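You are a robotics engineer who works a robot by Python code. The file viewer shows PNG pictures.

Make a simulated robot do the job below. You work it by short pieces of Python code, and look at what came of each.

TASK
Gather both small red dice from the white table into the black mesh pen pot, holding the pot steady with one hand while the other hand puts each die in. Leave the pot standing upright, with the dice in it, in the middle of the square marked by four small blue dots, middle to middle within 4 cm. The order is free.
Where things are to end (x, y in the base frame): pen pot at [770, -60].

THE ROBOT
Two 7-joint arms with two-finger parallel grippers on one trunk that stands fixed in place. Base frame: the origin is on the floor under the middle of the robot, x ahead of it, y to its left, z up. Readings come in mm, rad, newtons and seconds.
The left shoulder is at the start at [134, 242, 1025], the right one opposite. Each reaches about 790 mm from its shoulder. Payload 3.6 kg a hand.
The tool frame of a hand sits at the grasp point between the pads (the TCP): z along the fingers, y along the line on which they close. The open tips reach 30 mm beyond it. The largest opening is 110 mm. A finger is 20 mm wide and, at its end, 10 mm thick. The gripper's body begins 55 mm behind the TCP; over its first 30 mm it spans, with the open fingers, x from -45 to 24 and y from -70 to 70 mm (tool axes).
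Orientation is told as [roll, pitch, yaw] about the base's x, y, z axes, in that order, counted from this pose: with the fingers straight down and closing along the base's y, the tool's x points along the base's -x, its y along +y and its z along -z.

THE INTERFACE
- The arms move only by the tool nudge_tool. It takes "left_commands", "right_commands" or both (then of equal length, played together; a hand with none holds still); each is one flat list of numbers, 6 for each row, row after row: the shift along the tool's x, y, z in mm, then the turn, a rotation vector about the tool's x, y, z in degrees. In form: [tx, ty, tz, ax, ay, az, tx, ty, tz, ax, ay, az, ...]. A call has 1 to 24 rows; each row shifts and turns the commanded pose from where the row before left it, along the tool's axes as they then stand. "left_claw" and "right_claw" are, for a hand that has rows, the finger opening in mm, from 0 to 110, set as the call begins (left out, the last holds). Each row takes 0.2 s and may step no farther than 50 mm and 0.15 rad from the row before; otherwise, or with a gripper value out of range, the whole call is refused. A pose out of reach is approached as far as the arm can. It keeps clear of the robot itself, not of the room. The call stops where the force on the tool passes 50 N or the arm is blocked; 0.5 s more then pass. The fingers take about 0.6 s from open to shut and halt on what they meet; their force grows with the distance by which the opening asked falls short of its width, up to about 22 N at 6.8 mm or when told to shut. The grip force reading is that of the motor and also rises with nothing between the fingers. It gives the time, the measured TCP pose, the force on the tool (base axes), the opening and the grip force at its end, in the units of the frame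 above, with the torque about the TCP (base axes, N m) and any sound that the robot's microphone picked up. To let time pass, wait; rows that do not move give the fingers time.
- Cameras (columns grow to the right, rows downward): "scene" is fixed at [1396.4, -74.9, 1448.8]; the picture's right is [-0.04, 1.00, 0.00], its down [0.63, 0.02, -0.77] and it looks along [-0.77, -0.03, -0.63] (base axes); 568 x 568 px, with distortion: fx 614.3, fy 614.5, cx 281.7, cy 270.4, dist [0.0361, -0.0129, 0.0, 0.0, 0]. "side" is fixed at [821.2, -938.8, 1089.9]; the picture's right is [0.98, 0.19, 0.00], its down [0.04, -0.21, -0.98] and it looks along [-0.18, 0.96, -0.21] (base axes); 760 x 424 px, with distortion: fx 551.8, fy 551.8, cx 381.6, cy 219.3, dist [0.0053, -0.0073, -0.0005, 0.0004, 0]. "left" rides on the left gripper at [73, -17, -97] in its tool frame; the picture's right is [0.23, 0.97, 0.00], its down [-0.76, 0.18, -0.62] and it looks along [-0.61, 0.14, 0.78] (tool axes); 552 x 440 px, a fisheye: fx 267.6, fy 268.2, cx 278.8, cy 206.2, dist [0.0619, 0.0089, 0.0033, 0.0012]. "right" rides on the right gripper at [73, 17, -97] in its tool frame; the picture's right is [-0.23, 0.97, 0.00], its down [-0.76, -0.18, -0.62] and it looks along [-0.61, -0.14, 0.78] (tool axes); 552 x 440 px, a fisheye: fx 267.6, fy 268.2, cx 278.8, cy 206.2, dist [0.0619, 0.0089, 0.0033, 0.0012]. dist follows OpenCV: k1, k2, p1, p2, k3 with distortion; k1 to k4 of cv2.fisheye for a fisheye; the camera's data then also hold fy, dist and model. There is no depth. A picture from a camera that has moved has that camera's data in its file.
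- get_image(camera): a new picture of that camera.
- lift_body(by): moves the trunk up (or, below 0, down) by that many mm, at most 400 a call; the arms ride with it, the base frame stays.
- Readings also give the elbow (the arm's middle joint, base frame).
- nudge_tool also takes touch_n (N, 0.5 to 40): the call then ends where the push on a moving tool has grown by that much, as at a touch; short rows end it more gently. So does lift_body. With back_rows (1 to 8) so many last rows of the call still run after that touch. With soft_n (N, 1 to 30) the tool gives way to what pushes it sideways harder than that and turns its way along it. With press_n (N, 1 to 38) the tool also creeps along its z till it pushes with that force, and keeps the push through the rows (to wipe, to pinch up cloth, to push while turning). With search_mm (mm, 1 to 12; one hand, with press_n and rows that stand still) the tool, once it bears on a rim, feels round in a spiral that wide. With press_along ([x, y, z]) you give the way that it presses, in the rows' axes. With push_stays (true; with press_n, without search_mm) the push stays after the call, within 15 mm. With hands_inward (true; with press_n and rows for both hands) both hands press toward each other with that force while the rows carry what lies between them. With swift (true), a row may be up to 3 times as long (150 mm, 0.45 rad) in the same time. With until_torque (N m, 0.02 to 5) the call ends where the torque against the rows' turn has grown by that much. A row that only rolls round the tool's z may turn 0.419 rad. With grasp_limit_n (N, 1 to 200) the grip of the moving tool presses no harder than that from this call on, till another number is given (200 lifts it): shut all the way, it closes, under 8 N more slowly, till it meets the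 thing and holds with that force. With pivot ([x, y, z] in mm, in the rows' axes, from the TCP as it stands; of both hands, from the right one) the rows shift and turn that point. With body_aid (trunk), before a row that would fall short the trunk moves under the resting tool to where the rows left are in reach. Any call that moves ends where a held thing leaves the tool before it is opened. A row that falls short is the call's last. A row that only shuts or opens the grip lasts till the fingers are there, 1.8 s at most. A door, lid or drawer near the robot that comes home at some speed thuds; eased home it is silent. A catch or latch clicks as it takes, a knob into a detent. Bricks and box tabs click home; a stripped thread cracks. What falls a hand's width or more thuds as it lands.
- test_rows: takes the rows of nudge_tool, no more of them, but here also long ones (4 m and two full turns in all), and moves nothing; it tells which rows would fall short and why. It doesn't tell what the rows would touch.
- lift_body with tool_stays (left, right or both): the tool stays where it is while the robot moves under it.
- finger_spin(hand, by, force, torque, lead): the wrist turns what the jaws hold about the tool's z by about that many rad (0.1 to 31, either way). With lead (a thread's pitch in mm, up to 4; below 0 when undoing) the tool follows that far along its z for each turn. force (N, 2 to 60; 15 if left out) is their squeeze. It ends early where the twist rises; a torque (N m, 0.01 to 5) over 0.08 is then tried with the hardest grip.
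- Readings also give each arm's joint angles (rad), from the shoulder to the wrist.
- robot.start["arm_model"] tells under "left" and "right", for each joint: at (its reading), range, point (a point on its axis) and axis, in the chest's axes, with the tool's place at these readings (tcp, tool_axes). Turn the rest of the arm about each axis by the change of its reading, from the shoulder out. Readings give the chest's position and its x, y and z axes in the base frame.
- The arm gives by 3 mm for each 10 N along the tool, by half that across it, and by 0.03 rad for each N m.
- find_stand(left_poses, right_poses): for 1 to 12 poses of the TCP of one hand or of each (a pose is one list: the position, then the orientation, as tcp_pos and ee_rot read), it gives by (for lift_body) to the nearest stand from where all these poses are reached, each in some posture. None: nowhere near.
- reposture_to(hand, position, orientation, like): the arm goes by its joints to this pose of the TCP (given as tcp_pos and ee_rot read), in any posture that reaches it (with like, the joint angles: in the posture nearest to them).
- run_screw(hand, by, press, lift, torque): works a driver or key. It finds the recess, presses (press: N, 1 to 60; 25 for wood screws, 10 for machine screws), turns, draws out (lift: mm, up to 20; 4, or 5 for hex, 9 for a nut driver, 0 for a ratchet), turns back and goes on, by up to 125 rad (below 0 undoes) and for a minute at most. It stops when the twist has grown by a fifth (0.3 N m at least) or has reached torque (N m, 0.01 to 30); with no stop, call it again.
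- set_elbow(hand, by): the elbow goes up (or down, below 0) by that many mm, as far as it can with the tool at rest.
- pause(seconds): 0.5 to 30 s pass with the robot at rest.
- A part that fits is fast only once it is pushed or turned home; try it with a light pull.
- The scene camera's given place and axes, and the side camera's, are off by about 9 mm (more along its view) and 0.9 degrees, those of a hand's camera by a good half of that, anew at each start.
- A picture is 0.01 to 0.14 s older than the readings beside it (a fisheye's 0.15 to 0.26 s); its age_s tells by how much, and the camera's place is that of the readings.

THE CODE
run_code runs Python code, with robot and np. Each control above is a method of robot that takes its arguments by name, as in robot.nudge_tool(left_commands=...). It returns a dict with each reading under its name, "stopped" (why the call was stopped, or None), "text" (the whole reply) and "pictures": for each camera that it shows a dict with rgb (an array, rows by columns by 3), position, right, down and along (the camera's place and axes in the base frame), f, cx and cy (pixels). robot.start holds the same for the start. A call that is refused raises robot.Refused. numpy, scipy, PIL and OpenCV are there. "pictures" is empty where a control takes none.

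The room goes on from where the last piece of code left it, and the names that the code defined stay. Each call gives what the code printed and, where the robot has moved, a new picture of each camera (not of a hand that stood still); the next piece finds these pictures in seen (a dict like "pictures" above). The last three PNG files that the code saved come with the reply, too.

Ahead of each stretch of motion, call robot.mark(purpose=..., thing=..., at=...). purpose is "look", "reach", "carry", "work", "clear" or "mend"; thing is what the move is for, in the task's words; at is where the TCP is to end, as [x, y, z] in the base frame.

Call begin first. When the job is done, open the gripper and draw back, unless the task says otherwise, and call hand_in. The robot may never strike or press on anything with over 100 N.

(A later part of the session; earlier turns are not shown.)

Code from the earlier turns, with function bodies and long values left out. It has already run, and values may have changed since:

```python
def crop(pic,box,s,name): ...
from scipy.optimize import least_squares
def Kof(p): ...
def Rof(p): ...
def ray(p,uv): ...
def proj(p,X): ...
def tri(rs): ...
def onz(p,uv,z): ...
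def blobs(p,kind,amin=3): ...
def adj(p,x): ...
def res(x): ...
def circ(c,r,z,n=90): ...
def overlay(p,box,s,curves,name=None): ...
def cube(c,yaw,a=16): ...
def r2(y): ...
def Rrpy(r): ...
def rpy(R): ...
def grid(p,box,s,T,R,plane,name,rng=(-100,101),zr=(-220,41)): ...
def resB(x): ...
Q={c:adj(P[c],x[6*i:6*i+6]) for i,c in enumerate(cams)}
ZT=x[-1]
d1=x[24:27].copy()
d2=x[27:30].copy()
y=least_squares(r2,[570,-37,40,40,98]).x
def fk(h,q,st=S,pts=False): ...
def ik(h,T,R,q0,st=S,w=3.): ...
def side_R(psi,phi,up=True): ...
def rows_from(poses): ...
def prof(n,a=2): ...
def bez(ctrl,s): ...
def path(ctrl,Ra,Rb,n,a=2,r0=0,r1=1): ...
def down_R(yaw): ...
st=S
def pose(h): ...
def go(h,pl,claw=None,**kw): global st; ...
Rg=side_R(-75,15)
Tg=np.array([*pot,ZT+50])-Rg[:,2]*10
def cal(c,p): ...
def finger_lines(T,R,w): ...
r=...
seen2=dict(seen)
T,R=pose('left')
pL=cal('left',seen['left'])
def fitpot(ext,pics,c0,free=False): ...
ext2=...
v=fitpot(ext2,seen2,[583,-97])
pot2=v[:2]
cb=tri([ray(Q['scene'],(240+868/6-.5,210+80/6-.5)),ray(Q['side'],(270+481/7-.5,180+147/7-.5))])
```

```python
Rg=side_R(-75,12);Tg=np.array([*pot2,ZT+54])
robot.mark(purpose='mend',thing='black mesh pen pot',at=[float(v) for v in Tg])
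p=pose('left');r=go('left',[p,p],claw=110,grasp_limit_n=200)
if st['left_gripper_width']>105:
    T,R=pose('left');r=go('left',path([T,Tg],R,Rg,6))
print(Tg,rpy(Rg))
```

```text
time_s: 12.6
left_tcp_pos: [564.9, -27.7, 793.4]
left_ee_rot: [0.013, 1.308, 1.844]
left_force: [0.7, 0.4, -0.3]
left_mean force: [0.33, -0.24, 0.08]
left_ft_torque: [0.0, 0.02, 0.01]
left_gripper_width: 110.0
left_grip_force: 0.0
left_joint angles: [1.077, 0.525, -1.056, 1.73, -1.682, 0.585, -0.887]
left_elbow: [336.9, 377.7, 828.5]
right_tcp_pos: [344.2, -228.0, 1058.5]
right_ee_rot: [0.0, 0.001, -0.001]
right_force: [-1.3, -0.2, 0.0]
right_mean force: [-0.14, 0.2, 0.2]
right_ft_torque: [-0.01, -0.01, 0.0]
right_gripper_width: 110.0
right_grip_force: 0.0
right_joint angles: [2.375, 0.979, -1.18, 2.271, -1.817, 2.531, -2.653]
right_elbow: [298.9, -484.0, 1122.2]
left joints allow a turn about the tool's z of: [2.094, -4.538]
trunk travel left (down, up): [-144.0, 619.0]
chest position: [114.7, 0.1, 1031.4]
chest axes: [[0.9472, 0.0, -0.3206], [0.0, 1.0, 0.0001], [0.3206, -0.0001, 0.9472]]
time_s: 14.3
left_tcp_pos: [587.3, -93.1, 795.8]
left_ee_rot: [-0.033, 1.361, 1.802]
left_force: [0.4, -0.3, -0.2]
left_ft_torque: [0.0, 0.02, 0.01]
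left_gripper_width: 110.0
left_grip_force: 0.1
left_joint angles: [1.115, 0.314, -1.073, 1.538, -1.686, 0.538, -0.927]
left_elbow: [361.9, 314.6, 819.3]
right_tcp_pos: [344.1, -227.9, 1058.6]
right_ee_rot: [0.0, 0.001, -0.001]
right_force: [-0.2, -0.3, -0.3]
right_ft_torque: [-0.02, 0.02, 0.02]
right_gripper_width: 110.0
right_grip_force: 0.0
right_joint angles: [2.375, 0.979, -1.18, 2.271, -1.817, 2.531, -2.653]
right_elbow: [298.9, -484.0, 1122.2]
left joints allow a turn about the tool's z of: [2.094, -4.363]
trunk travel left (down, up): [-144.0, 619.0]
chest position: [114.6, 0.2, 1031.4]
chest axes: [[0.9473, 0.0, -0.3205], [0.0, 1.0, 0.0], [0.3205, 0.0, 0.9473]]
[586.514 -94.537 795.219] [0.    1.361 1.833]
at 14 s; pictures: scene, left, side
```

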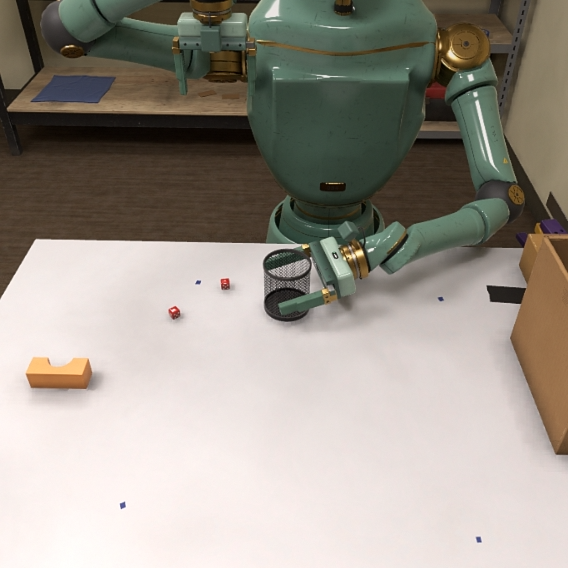

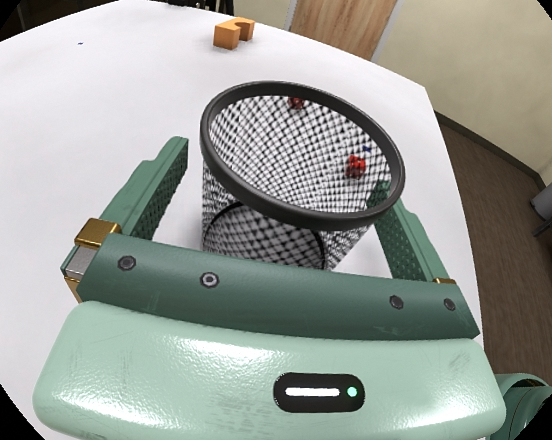

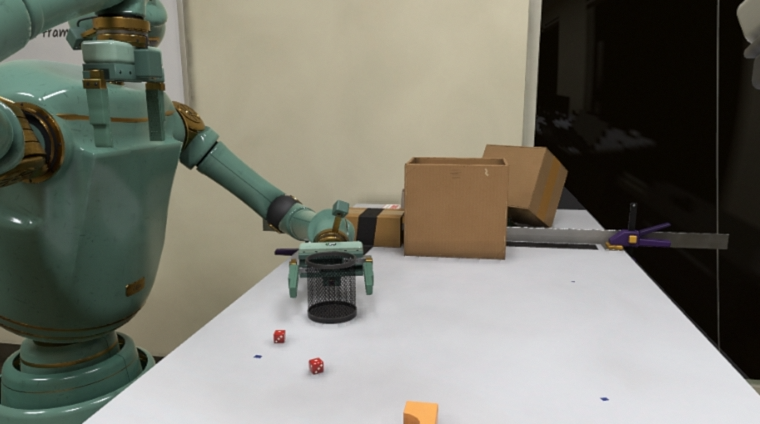

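```python
seen3=dict(seen)
p=pose('left');r=go('left',[p,p],claw=75)
pics={c:robot.get_image(camera=c)['pictures'][c] for c in('left','scene')}
cv=[circ(pot2,y[2],ZT+y[4]-1),circ(pot2,y[3],ZT)]
overlay(cal('left',seen3['left']),(130,60,450,300),3,cv,'a.png')
overlay(cal('left',pics['left']),(130,60,450,300),3,cv,'b.png')
overlay(cal('scene',pics['scene']),(240,210,400,340),6,cv,'c.png')
```

```text
time_s: 15.1
left_tcp_pos: [586.4, -94.3, 796.8]
left_ee_rot: [-0.026, 1.362, 1.809]
left_force: [0.0, 0.1, 0.8]
left_mean force: [0.43, -0.1, 0.28]
left_ft_torque: [-0.06, 0.01, 0.04]
left_gripper_width: 79.8
left_grip_force: 13.5
left_joint angles: [1.114, 0.314, -1.075, 1.541, -1.691, 0.536, -0.92]
left_elbow: [361.9, 314.6, 819.3]
right_tcp_pos: [344.2, -228.0, 1058.5]
right_ee_rot: [0.0, 0.001, -0.001]
right_force: [-0.6, 0.5, -0.1]
right_mean force: [0.18, -0.09, 0.16]
right_ft_torque: [-0.01, 0.02, 0.03]
right_gripper_width: 110.0
right_grip_force: 0.0
right_joint angles: [2.375, 0.979, -1.18, 2.271, -1.817, 2.531, -2.653]
right_elbow: [298.9, -484.0, 1122.2]
left joints allow a turn about the tool's z of: [2.094, -4.363]
trunk travel left (down, up): [-144.0, 619.0]
chest position: [114.7, 0.1, 1031.4]
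chest axes: [[0.9472, 0.0, -0.3206], [0.0, 1.0, 0.0001], [0.3206, -0.0001, 0.9472]]
at 15 s; pictures: scene, left, side, a.png, b.png, c.png
```

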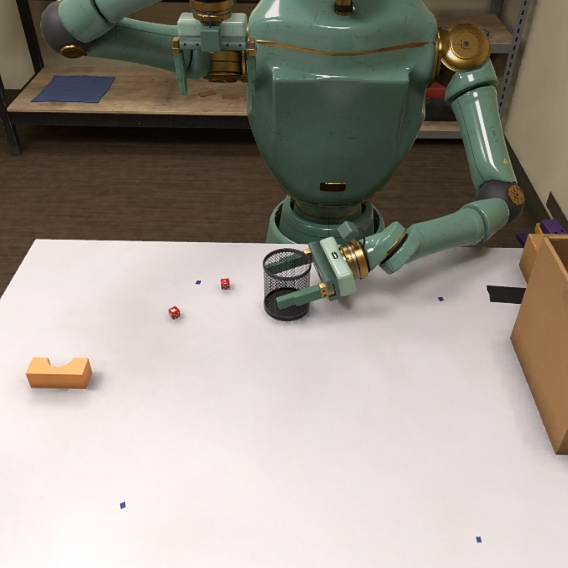

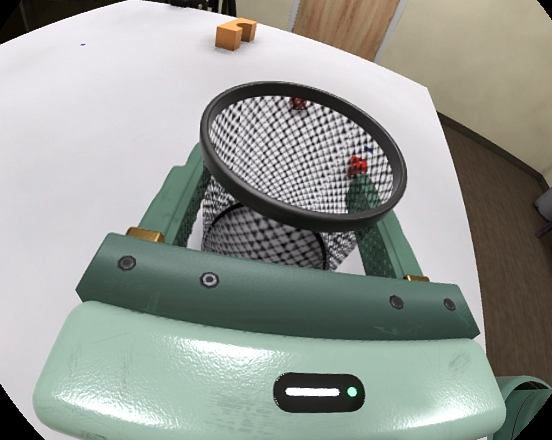

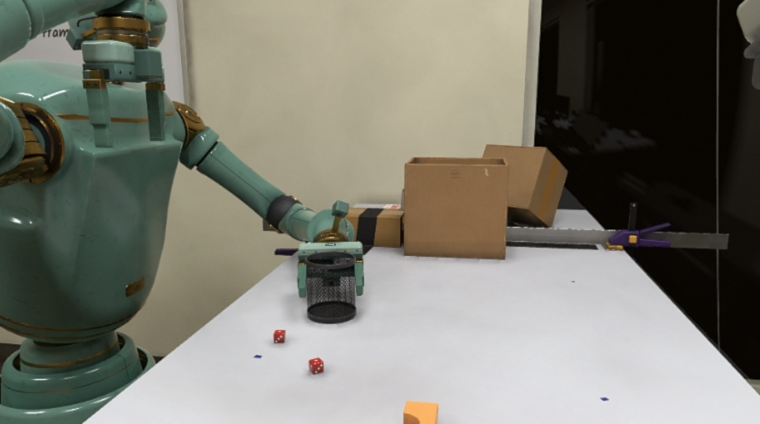

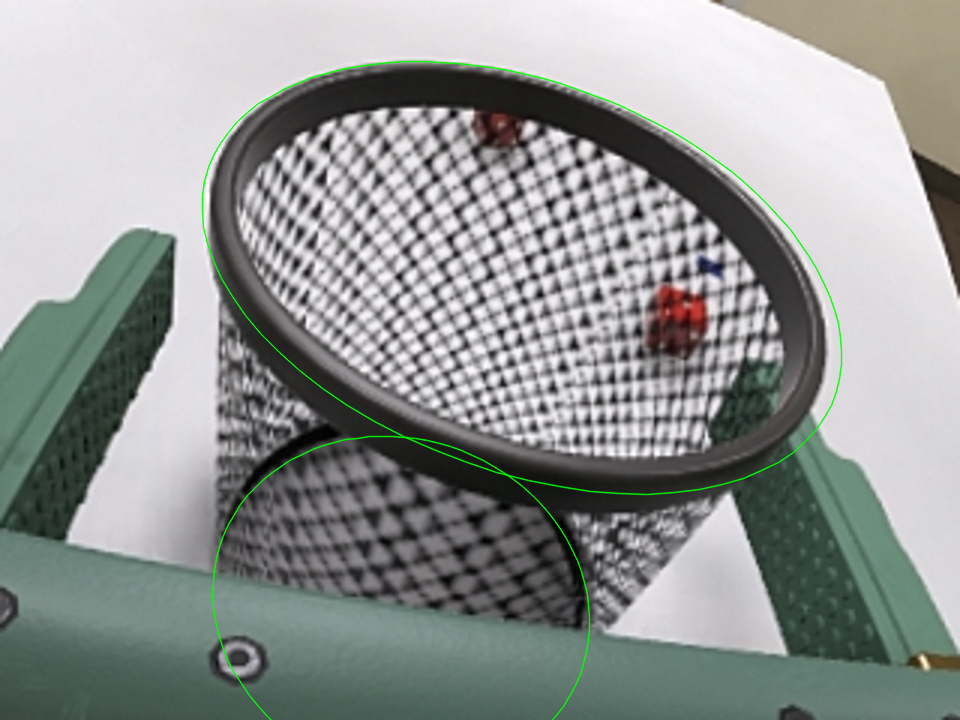

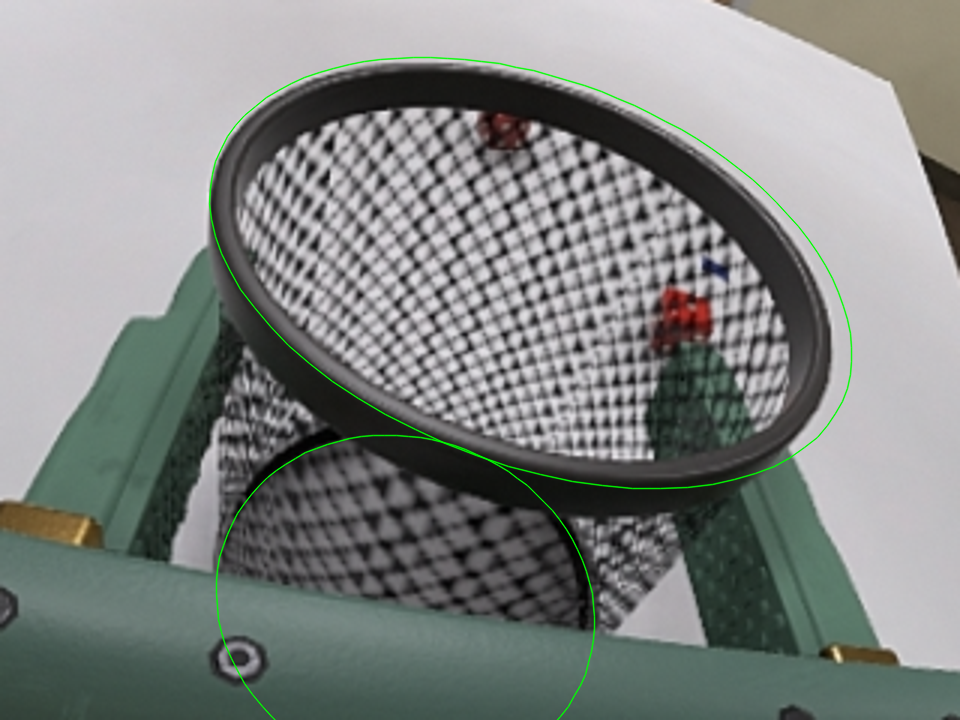

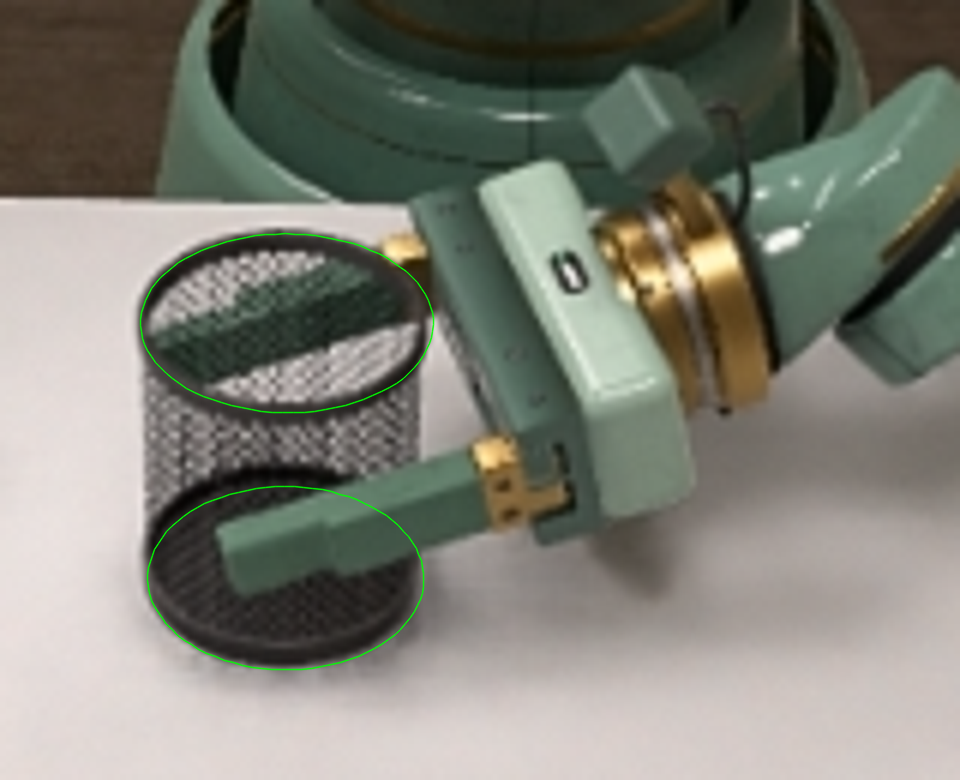

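```python
seen4=dict(seen)
T,R=pose('right');R1=down_R(5);H1=np.array([d1[0],d1[1],ZT+85])
robot.mark(purpose='reach',thing='first small red die',at=[float(d1[0]),float(d1[1]),float(ZT+33)])
r=go('right',path([T,H1+[-20,0,130],H1],R,R1,11),claw=40)
print(H1)
```

```text
time_s: 18.2
left_tcp_pos: [586.5, -94.3, 796.8]
left_ee_rot: [-0.026, 1.361, 1.81]
left_force: [-0.2, 0.5, 0.3]
left_ft_torque: [0.0, -0.01, 0.03]
left_gripper_width: 79.8
left_grip_force: 13.3
left_joint angles: [1.115, 0.316, -1.075, 1.541, -1.691, 0.536, -0.918]
left_elbow: [361.9, 314.6, 819.3]
right_tcp_pos: [538.0, -209.1, 825.5]
right_ee_rot: [-0.001, -0.003, 0.084]
right_force: [0.2, 0.0, -0.8]
right_ft_torque: [-0.02, -0.01, -0.01]
right_gripper_width: 40.5
right_grip_force: 0.1
right_joint angles: [1.833, 0.803, -1.518, 1.869, -2.243, 1.939, -2.791]
right_elbow: [373.6, -450.2, 1010.8]
right joints allow a turn about the tool's z of: [6.109, -0.349]
trunk travel left (down, up): [-144.0, 619.0]
chest position: [114.9, 0.1, 1031.2]
chest axes: [[0.9471, 0.0, -0.3209], [0.0, 1.0, 0.0001], [0.3209, -0.0001, 0.9471]]
[ 539.167 -209.473  826.219]
at 18 s; pictures: scene, right, side
```

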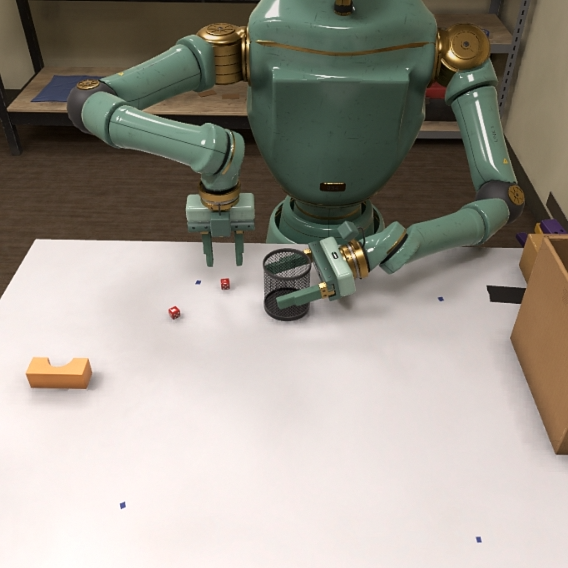

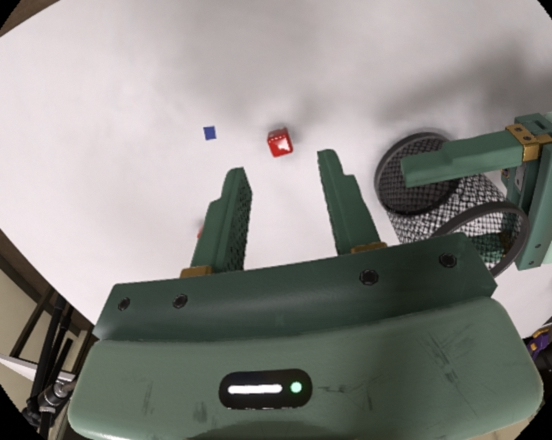

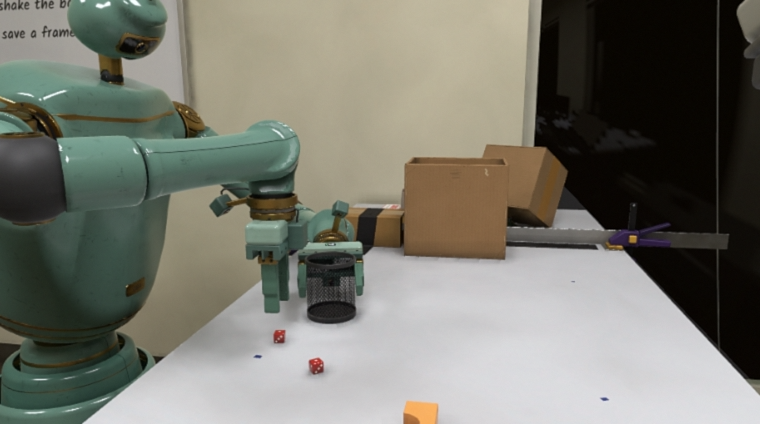

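```python
seen5=dict(seen)
T,R=pose('right')
cv=finger_lines(T,R,40.5)+cube(d1,np.radians(5),15)+[circ(pot2,y[2],ZT+y[4]-1),circ(pot2,y[3],ZT)]
overlay(cal('right',seen['right']),(190,110,370,240),6,cv,'a.png')
overlay(cal('side',seen['side']),(245,270,325,365),10,cv,'b.png')
overlay(cal('scene',seen['scene']),(185,220,275,300),10,cv,'c.png')
```

```text
at 18 s; pictures: a.png, b.png, c.png
```

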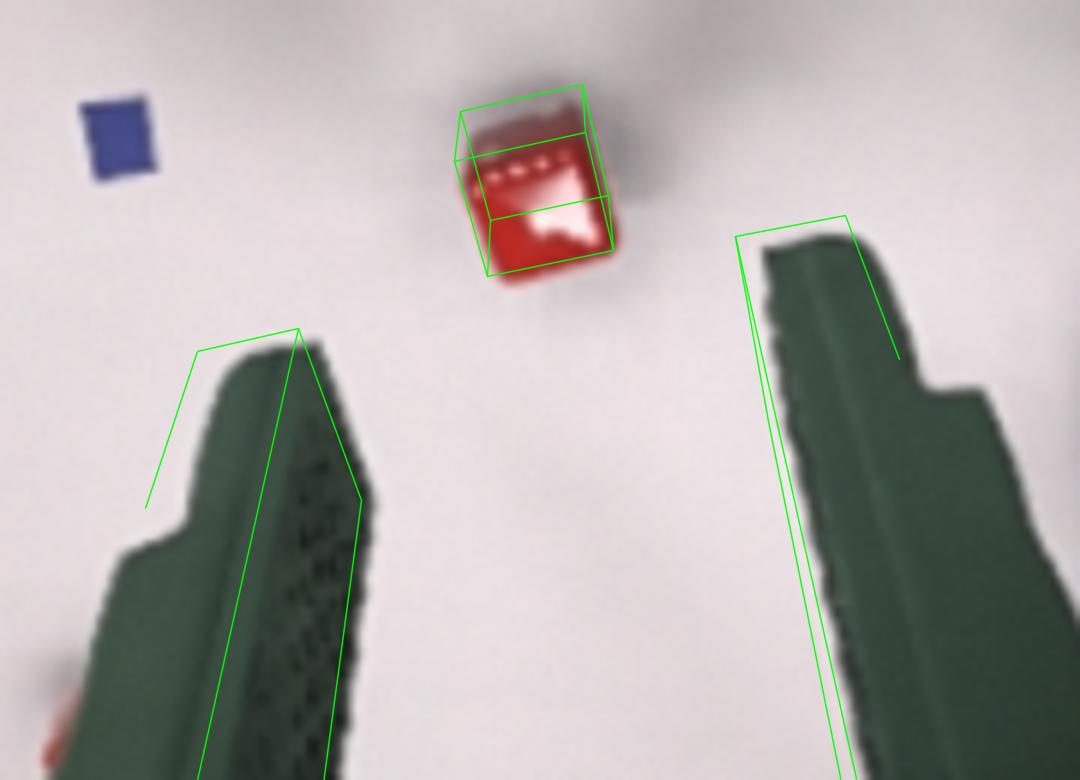

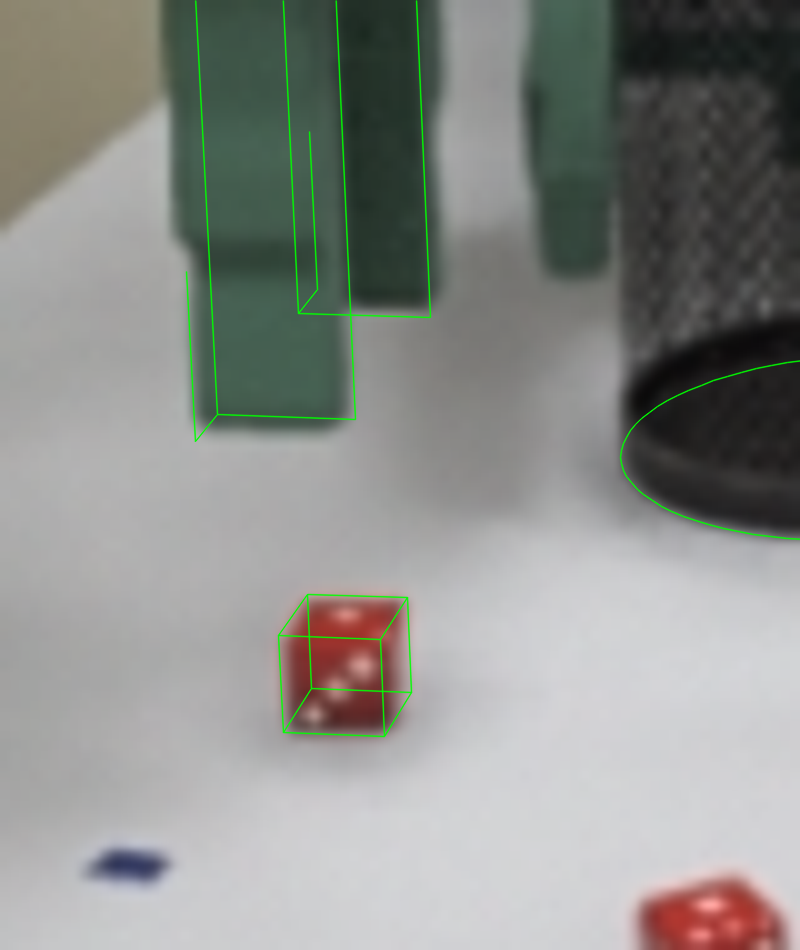

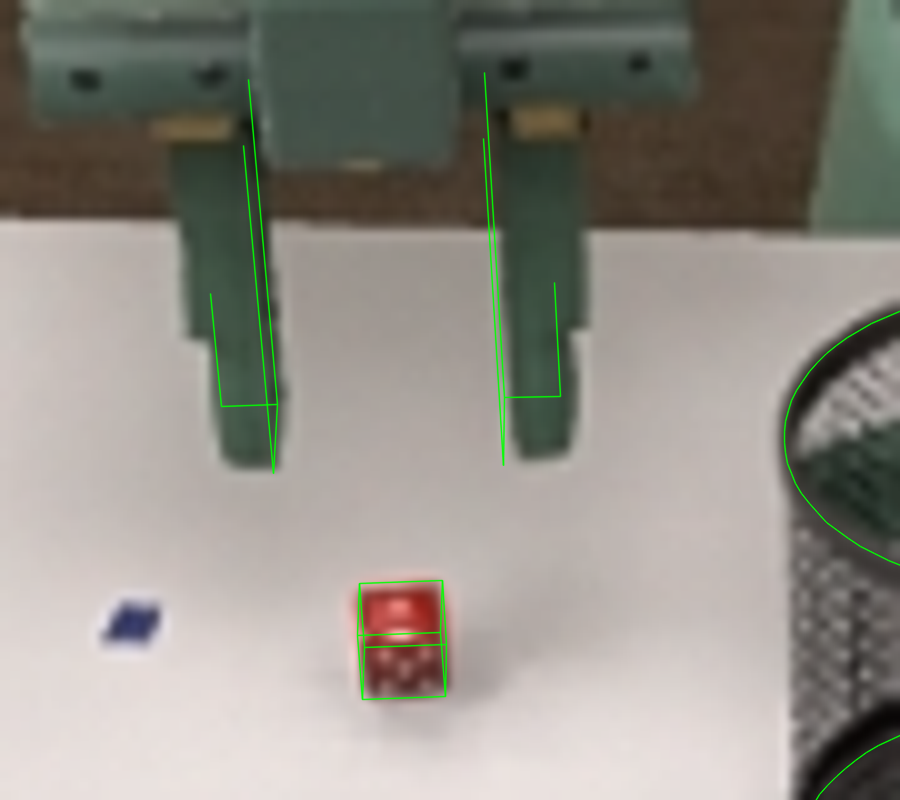

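```python
T,R=pose('right');G1=np.array([d1[0],d1[1]-1,ZT+33])
r=go('right',path([T,G1],R,down_R(5.5),5))
if r['stopped'] is None and np.linalg.norm(pose('right')[0]-G1)<3 and np.linalg.norm(st['right_force'])<4:
    p=pose('right');r=go('right',[p,p],claw=8)
print(G1)
pl_=robot.get_image(camera='left')['pictures']['left'];crop(pl_,(100,0,480,300),2,'a.png')
```

```text
time_s: 19.4
left_tcp_pos: [586.5, -94.3, 796.9]
left_ee_rot: [-0.03, 1.362, 1.809]
left_force: [-0.4, 1.5, -0.1]
left_ft_torque: [0.01, 0.02, -0.02]
left_gripper_width: 79.8
left_grip_force: 13.6
left_joint angles: [1.115, 0.316, -1.075, 1.541, -1.693, 0.536, -0.918]
left_elbow: [361.9, 314.6, 819.3]
right_tcp_pos: [539.3, -209.5, 776.2]
right_ee_rot: [-0.002, 0.004, 0.104]
right_force: [-0.1, 0.1, 0.1]
right_ft_torque: [-0.01, -0.04, -0.01]
right_gripper_width: 40.5
right_grip_force: 0.1
right_joint angles: [1.738, 0.794, -1.548, 1.836, -2.279, 1.833, -2.777]
right_elbow: [368.7, -441.7, 986.4]
right joints allow a turn about the tool's z of: [6.109, -0.349]
trunk travel left (down, up): [-144.0, 619.0]
chest position: [114.9, -0.0, 1031.2]
chest axes: [[0.9471, 0.0, -0.321], [0.0, 1.0, 0.0002], [0.321, -0.0002, 0.9471]]
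time_s: 20.2
left_tcp_pos: [586.5, -94.3, 796.8]
left_ee_rot: [-0.026, 1.361, 1.811]
left_force: [-1.2, 0.0, -0.3]
left_mean force: [-0.13, 0.12, 0.0]
left_ft_torque: [0.02, -0.02, 0.02]
left_gripper_width: 79.8
left_grip_force: 13.1
left_joint angles: [1.115, 0.316, -1.075, 1.541, -1.693, 0.536, -0.918]
left_elbow: [361.9, 314.6, 819.3]
right_tcp_pos: [538.9, -209.6, 776.6]
right_ee_rot: [-0.002, 0.004, 0.104]
right_force: [0.5, -0.3, -0.4]
right_mean force: [-0.22, 0.07, -0.25]
right_ft_torque: [0.0, 0.0, 0.03]
right_gripper_width: 15.6
right_grip_force: 14.0
right_joint angles: [1.738, 0.794, -1.548, 1.838, -2.279, 1.834, -2.777]
right_elbow: [368.7, -441.7, 986.4]
right joints allow a turn about the tool's z of: [6.109, -0.349]
trunk travel left (down, up): [-144.0, 619.0]
chest position: [114.9, 0.1, 1031.2]
chest axes: [[0.9471, 0.0, -0.3209], [0.0, 1.0, 0.0001], [0.3209, -0.0001, 0.9471]]
[ 539.167 -210.473  774.219]
at 20 s; pictures: scene, right, side, a.png
```

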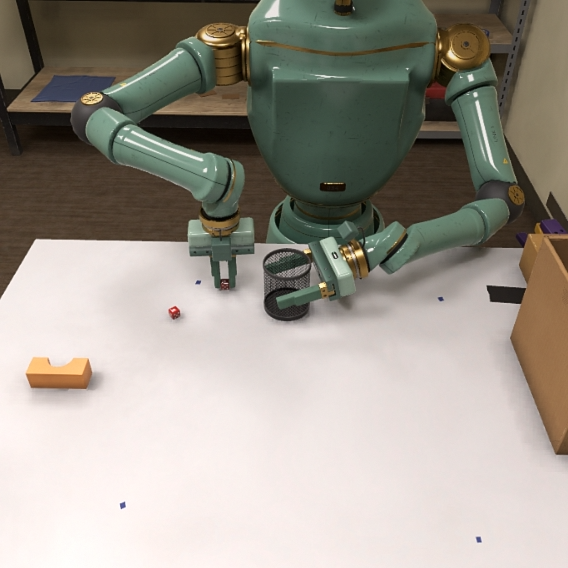

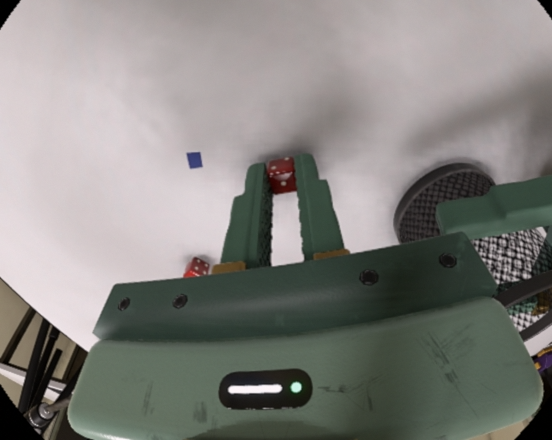

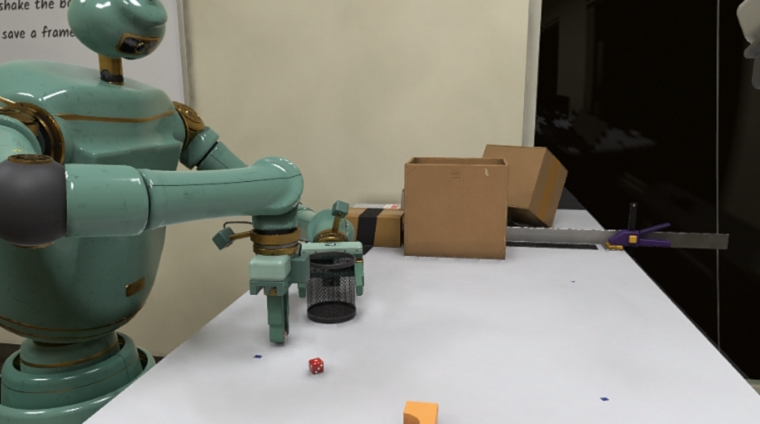

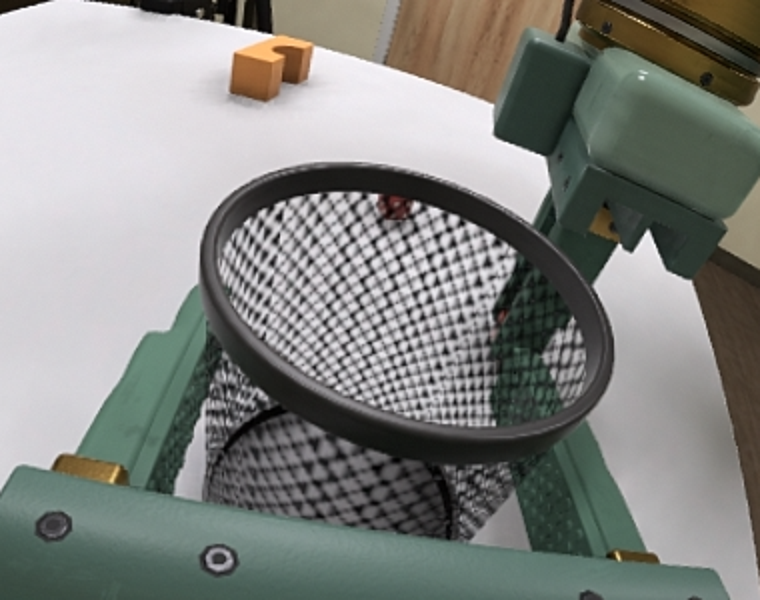

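```python
potc=np.array([586.0,-96.5]);RP=down_R(5)
robot.mark(purpose='carry',thing='first small red die',at=[586.0,-96.5,float(ZT+54)])
T,R=pose('right');A=np.array([*potc,ZT+140])
r=go('right',path([T,T+[0,0,150],A+[0,0,50],A],R,RP,11))
print(A)
pics={c:robot.get_image(camera=c)['pictures'][c] for c in('left','scene','right')}
crop(pics['scene'],(230,130,410,340),5,'a.png');crop(pics['left'],(100,0,480,300),2,'b.png')
T,R=pose('right')
overlay(cal('right',pics['right']),(180,70,390,270),5,[circ(T[:2],y[2],ZT+y[4]-1),circ(T[:2],y[3],ZT)]+finger_lines(T,R,15.6),'c.png')
```

```text
time_s: 22.8
left_tcp_pos: [586.5, -94.2, 796.9]
left_ee_rot: [-0.025, 1.362, 1.809]
left_force: [-0.3, -0.3, -0.3]
left_ft_torque: [0.0, -0.01, -0.03]
left_gripper_width: 79.8
left_grip_force: 13.1
left_joint angles: [1.114, 0.314, -1.075, 1.539, -1.688, 0.536, -0.923]
left_elbow: [361.9, 314.6, 819.3]
right_tcp_pos: [585.2, -96.2, 881.2]
right_ee_rot: [-0.001, -0.001, 0.083]
right_force: [0.7, 0.5, -0.2]
right_ft_torque: [-0.01, -0.02, -0.01]
right_gripper_width: 15.1
right_grip_force: 13.9
right_joint angles: [1.958, 0.41, -1.511, 1.513, -2.203, 2.035, -2.8]
right_elbow: [430.4, -338.2, 1047.4]
right joints allow a turn about the tool's z of: [6.109, -0.175]
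trunk travel left (down, up): [-144.0, 619.0]
chest position: [114.6, 0.2, 1031.9]
chest axes: [[0.9474, 0.0, -0.3201], [0.0, 1.0, 0.0], [0.3201, 0.0, 0.9474]]
[586.    -96.5   881.219]
at 23 s; pictures: scene, right, side, a.png, b.png, c.png
```

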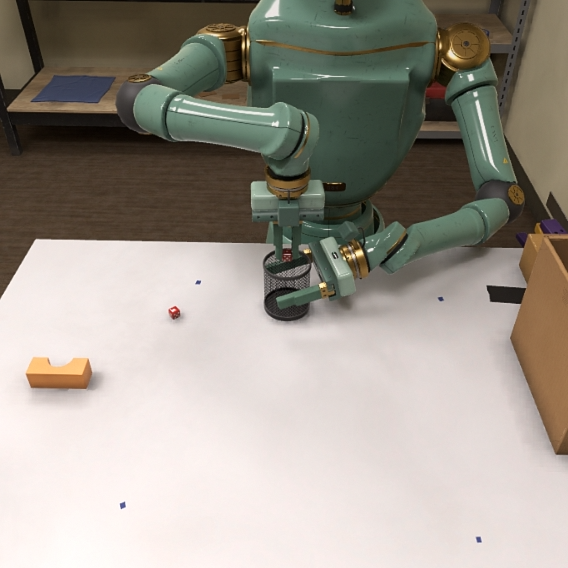

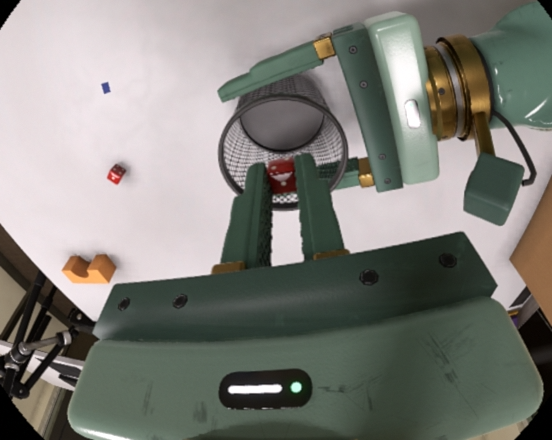

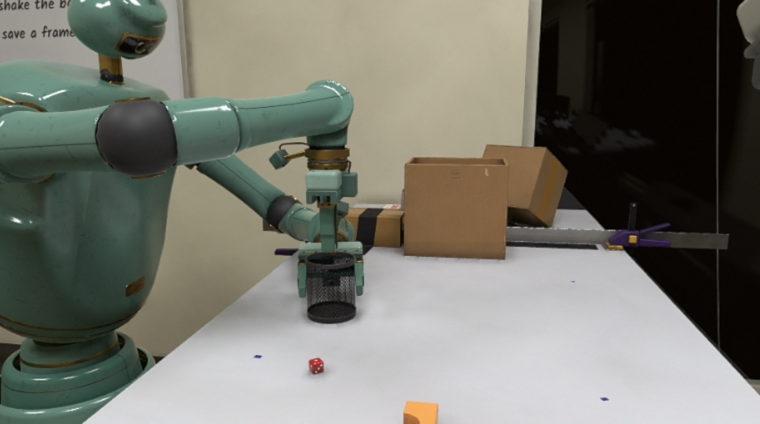

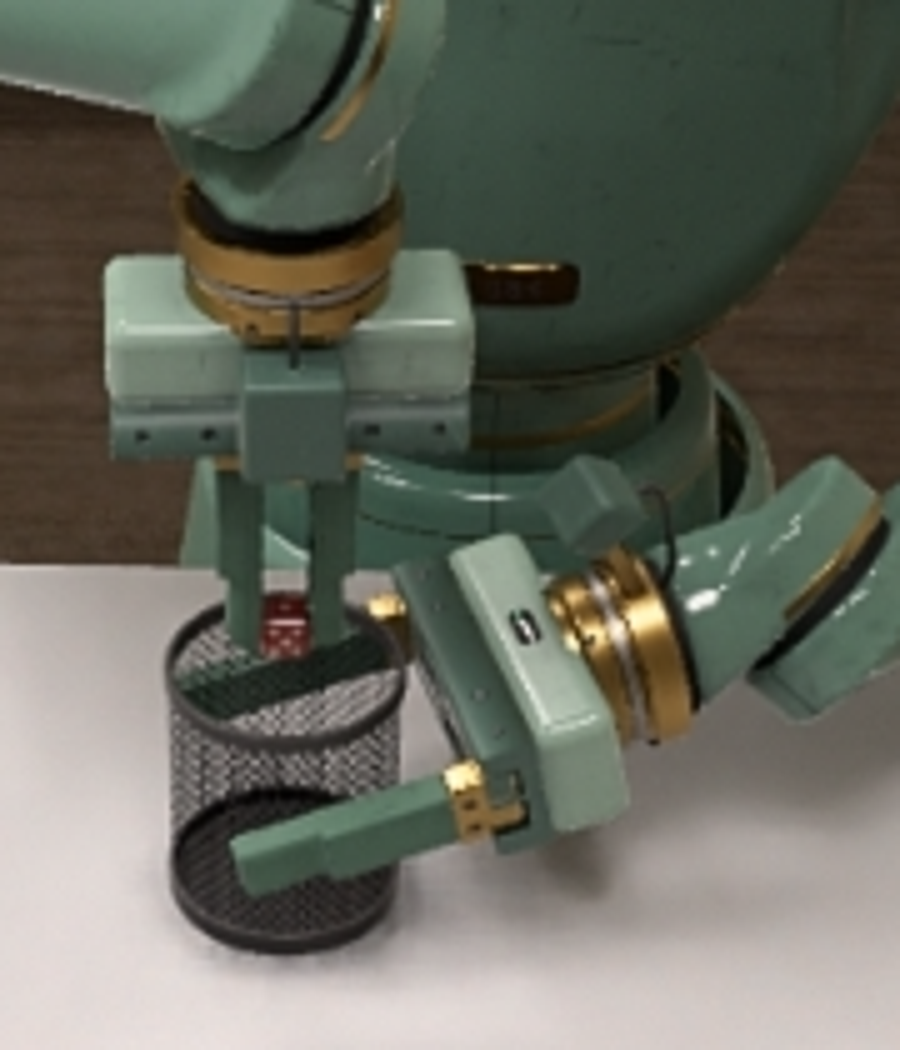

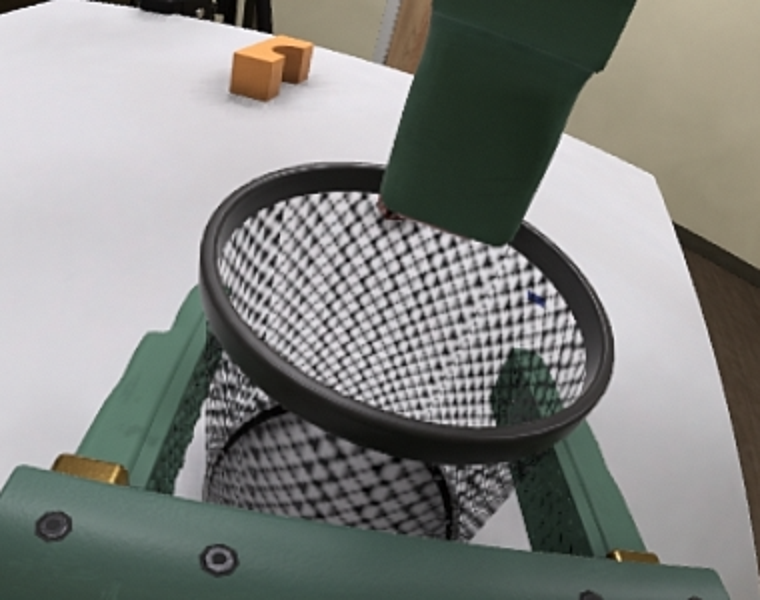

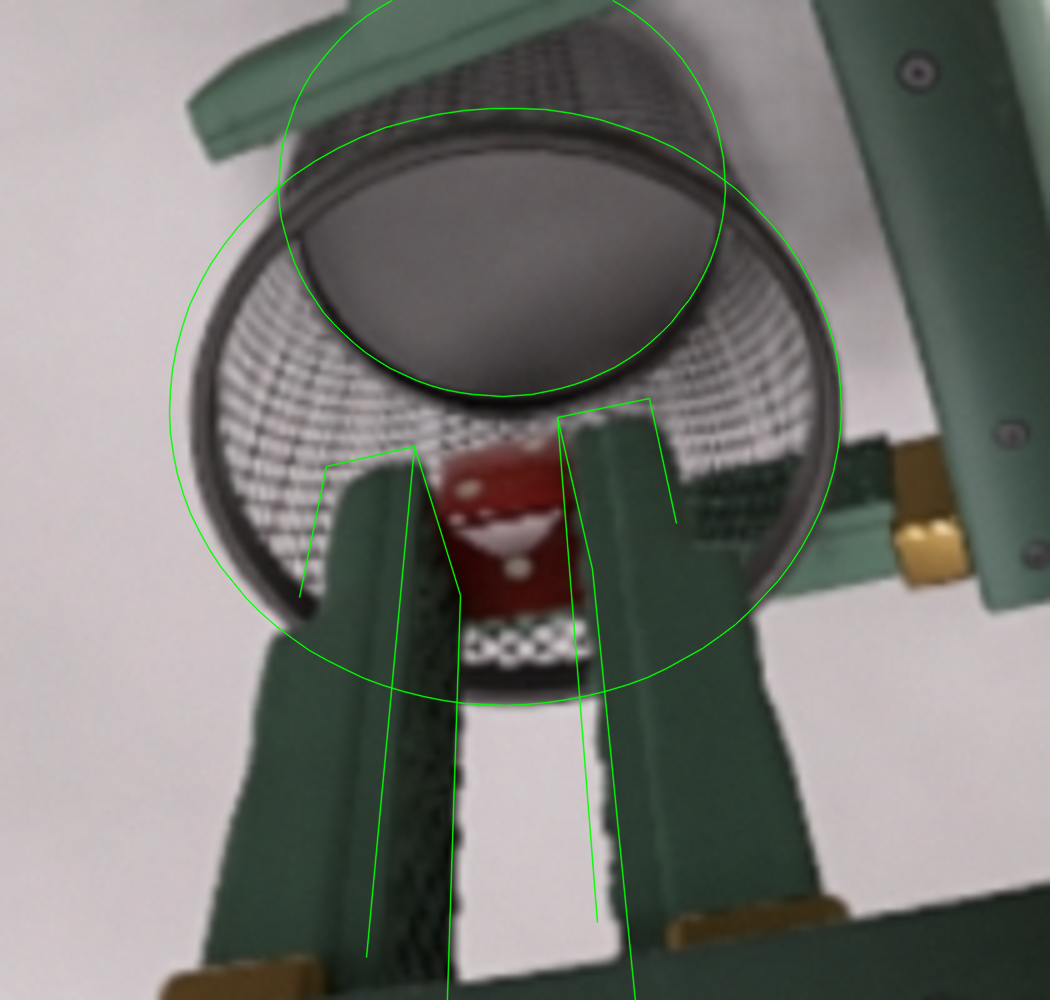

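```python
seen6=dict(seen)
T,R=pose('right');B=np.array([586,-97,ZT+53])
pl=path([T,B],R,RP,7)
t=robot.test_rows(right_commands=rows_from(pl))['text'];print(t)
if 'every row' in t:
    r=go('right',pl)
    if r['stopped'] is None and np.linalg.norm(pose('right')[0]-B)<4:
        p=pose('right');r=go('right',[p,p],claw=24)
pics={c:robot.get_image(camera=c)['pictures'][c] for c in('left','side')}
crop(pics['side'],(260,180,400,335),6,'a.png');crop(pics['left'],(100,0,480,300),2,'b.png')
```

```text
every row is in reach
time_s: 24.6
left_tcp_pos: [586.6, -94.2, 796.8]
left_ee_rot: [-0.029, 1.361, 1.808]
left_force: [-0.7, 0.7, -0.3]
left_ft_torque: [0.0, 0.01, -0.02]
left_gripper_width: 79.8
left_grip_force: 13.2
left_joint angles: [1.115, 0.316, -1.075, 1.541, -1.691, 0.536, -0.918]
left_elbow: [361.9, 314.6, 819.3]
right_tcp_pos: [587.7, -97.2, 793.7]
right_ee_rot: [0.001, 0.001, 0.083]
right_force: [0.0, 0.4, 0.3]
right_ft_torque: [-0.01, 0.0, 0.0]
right_gripper_width: 15.1
right_grip_force: 14.6
right_joint angles: [1.784, 0.414, -1.536, 1.513, -2.279, 1.888, -2.731]
right_elbow: [431.8, -340.1, 990.8]
right joints allow a turn about the tool's z of: [5.934, -0.349]
trunk travel left (down, up): [-144.0, 619.0]
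chest position: [114.9, 0.1, 1031.3]
chest axes: [[0.9471, 0.0, -0.3209], [0.0, 1.0, 0.0001], [0.3209, -0.0001, 0.9471]]
time_s: 25.2
left_tcp_pos: [586.5, -94.3, 796.8]
left_ee_rot: [-0.027, 1.362, 1.81]
left_force: [0.0, 1.1, -0.3]
left_mean force: [-0.17, -0.28, 0.01]
left_ft_torque: [0.02, -0.01, -0.03]
left_gripper_width: 79.8
left_grip_force: 13.0
left_joint angles: [1.114, 0.316, -1.075, 1.541, -1.691, 0.536, -0.918]
left_elbow: [361.9, 314.6, 819.3]
right_tcp_pos: [587.3, -97.1, 794.0]
right_ee_rot: [0.0, 0.001, 0.094]
right_force: [-0.4, -0.5, 0.3]
right_mean force: [-0.18, 0.16, 0.14]
right_ft_torque: [-0.02, -0.01, -0.04]
right_gripper_width: 24.2
right_grip_force: 0.0
right_joint angles: [1.785, 0.415, -1.536, 1.515, -2.278, 1.888, -2.74]
right_elbow: [431.0, -340.2, 993.8]
right joints allow a turn about the tool's z of: [5.934, -0.349]
trunk travel left (down, up): [-144.0, 619.0]
chest position: [114.9, 0.2, 1031.3]
chest axes: [[0.9471, 0.0, -0.3208], [0.0, 1.0, 0.0], [0.3208, 0.0, 0.9471]]
at 25 s; pictures: scene, right, side, a.png, b.png
```

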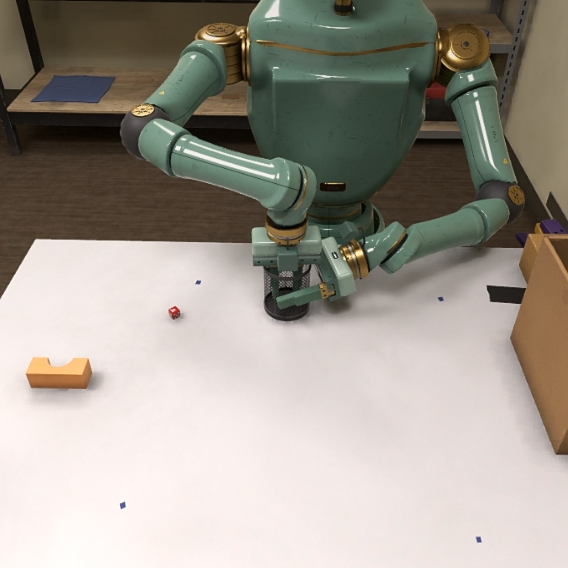

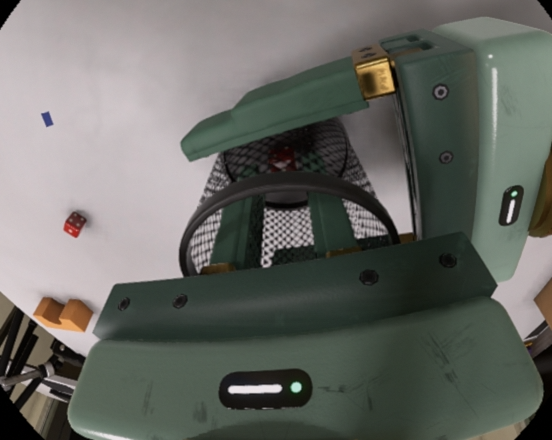

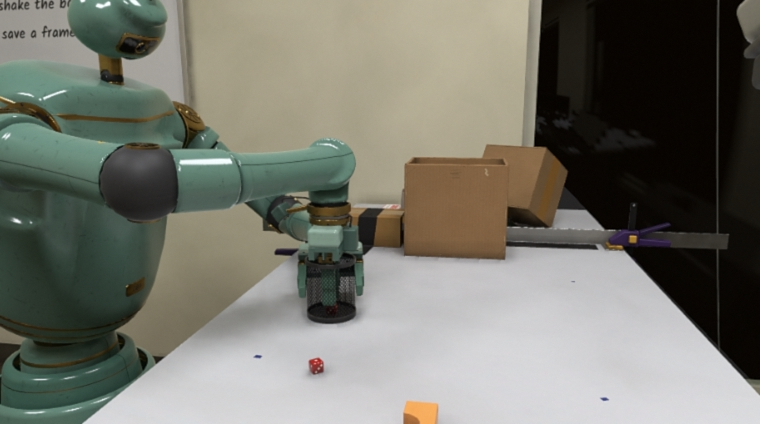

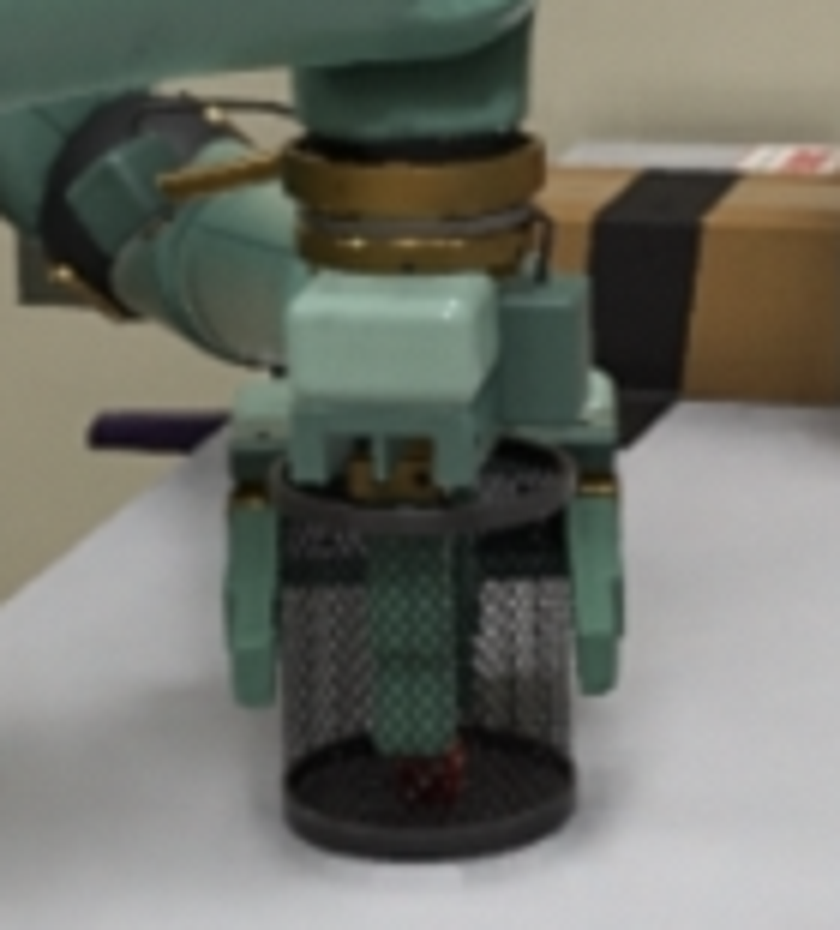

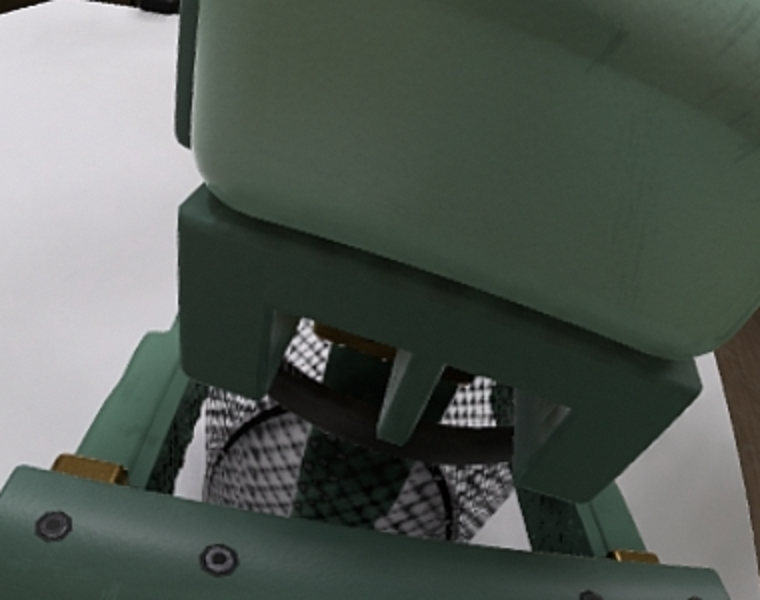

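```python
T,R=pose('right');U=np.array([586,-97,ZT+140])
robot.mark(purpose='clear',thing='first small red die',at=[float(v) for v in U])
r=go('right',path([T,U],R,R,4,a=1))
if r['stopped'] is None:
    T,R=pose('right');H2=np.array([d2[0],d2[1]-1,ZT+80])
    robot.mark(purpose='reach',thing='second small red die',at=[float(d2[0]),float(d2[1]),float(ZT+34)])
    r=go('right',path([T,T+[5,-50,30],H2+[0,10,80],H2],R,down_R(-55),11),claw=40)
    print(H2)
pics={c:robot.get_image(camera=c)['pictures'][c] for c in('right','side','scene')}
T,R=pose('right')
cv=finger_lines(T,R,40.5)+cube(d2,np.radians(35),15)
overlay(cal('right',pics['right']),(190,110,370,240),6,cv,'a.png')
overlay(cal('side',pics['side']),(275,280,365,385),9,cv,'b.png')
overlay(cal('scene',pics['scene']),(130,245,220,330),10,cv,'c.png')
```

```text
time_s: 26.4
left_tcp_pos: [586.4, -94.3, 796.8]
left_ee_rot: [-0.027, 1.362, 1.81]
left_force: [0.0, -0.2, 0.1]
left_ft_torque: [0.01, -0.01, -0.01]
left_gripper_width: 79.8
left_grip_force: 13.7
left_joint angles: [1.114, 0.314, -1.075, 1.541, -1.691, 0.536, -0.92]
left_elbow: [361.9, 314.6, 819.3]
right_tcp_pos: [586.2, -98.0, 879.4]
right_ee_rot: [0.0, 0.001, 0.092]
right_force: [-0.8, -0.2, 0.0]
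right_ft_torque: [0.0, 0.01, 0.01]
right_gripper_width: 24.2
right_grip_force: 0.0
right_joint angles: [1.969, 0.415, -1.527, 1.517, -2.183, 2.019, -2.801]
right_elbow: [430.3, -340.1, 1046.9]
right joints allow a turn about the tool's z of: [6.109, -0.175]
trunk travel left (down, up): [-144.0, 619.0]
chest position: [114.8, 0.2, 1031.3]
chest axes: [[0.9472, 0.0, -0.3208], [0.0, 1.0, 0.0], [0.3208, 0.0, 0.9472]]
time_s: 29.0
left_tcp_pos: [586.5, -94.4, 796.9]
left_ee_rot: [-0.028, 1.362, 1.809]
left_force: [-0.2, -0.5, 0.3]
left_ft_torque: [-0.01, -0.03, 0.0]
left_gripper_width: 79.8
left_grip_force: 13.2
left_joint angles: [1.114, 0.314, -1.075, 1.539, -1.689, 0.536, -0.922]
left_elbow: [361.9, 314.6, 819.3]
right_tcp_pos: [617.5, -289.5, 823.4]
right_ee_rot: [0.004, 0.002, -0.96]
right_force: [0.7, -0.2, 0.2]
right_ft_torque: [-0.02, 0.03, 0.0]
right_gripper_width: 40.2
right_grip_force: 0.2
right_joint angles: [1.773, 0.794, -1.415, 1.466, -2.318, 1.986, -2.169]
right_elbow: [372.6, -442.9, 1001.8]
right joints allow a turn about the tool's z of: [5.411, -0.873]
trunk travel left (down, up): [-144.0, 619.0]
chest position: [114.8, -0.0, 1031.7]
chest axes: [[0.9473, 0.0, -0.3204], [0.0, 1.0, 0.0002], [0.3204, -0.0002, 0.9473]]
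[ 619.011 -289.501  821.219]
at 29 s; pictures: scene, right, side, a.png, b.png, c.png
```

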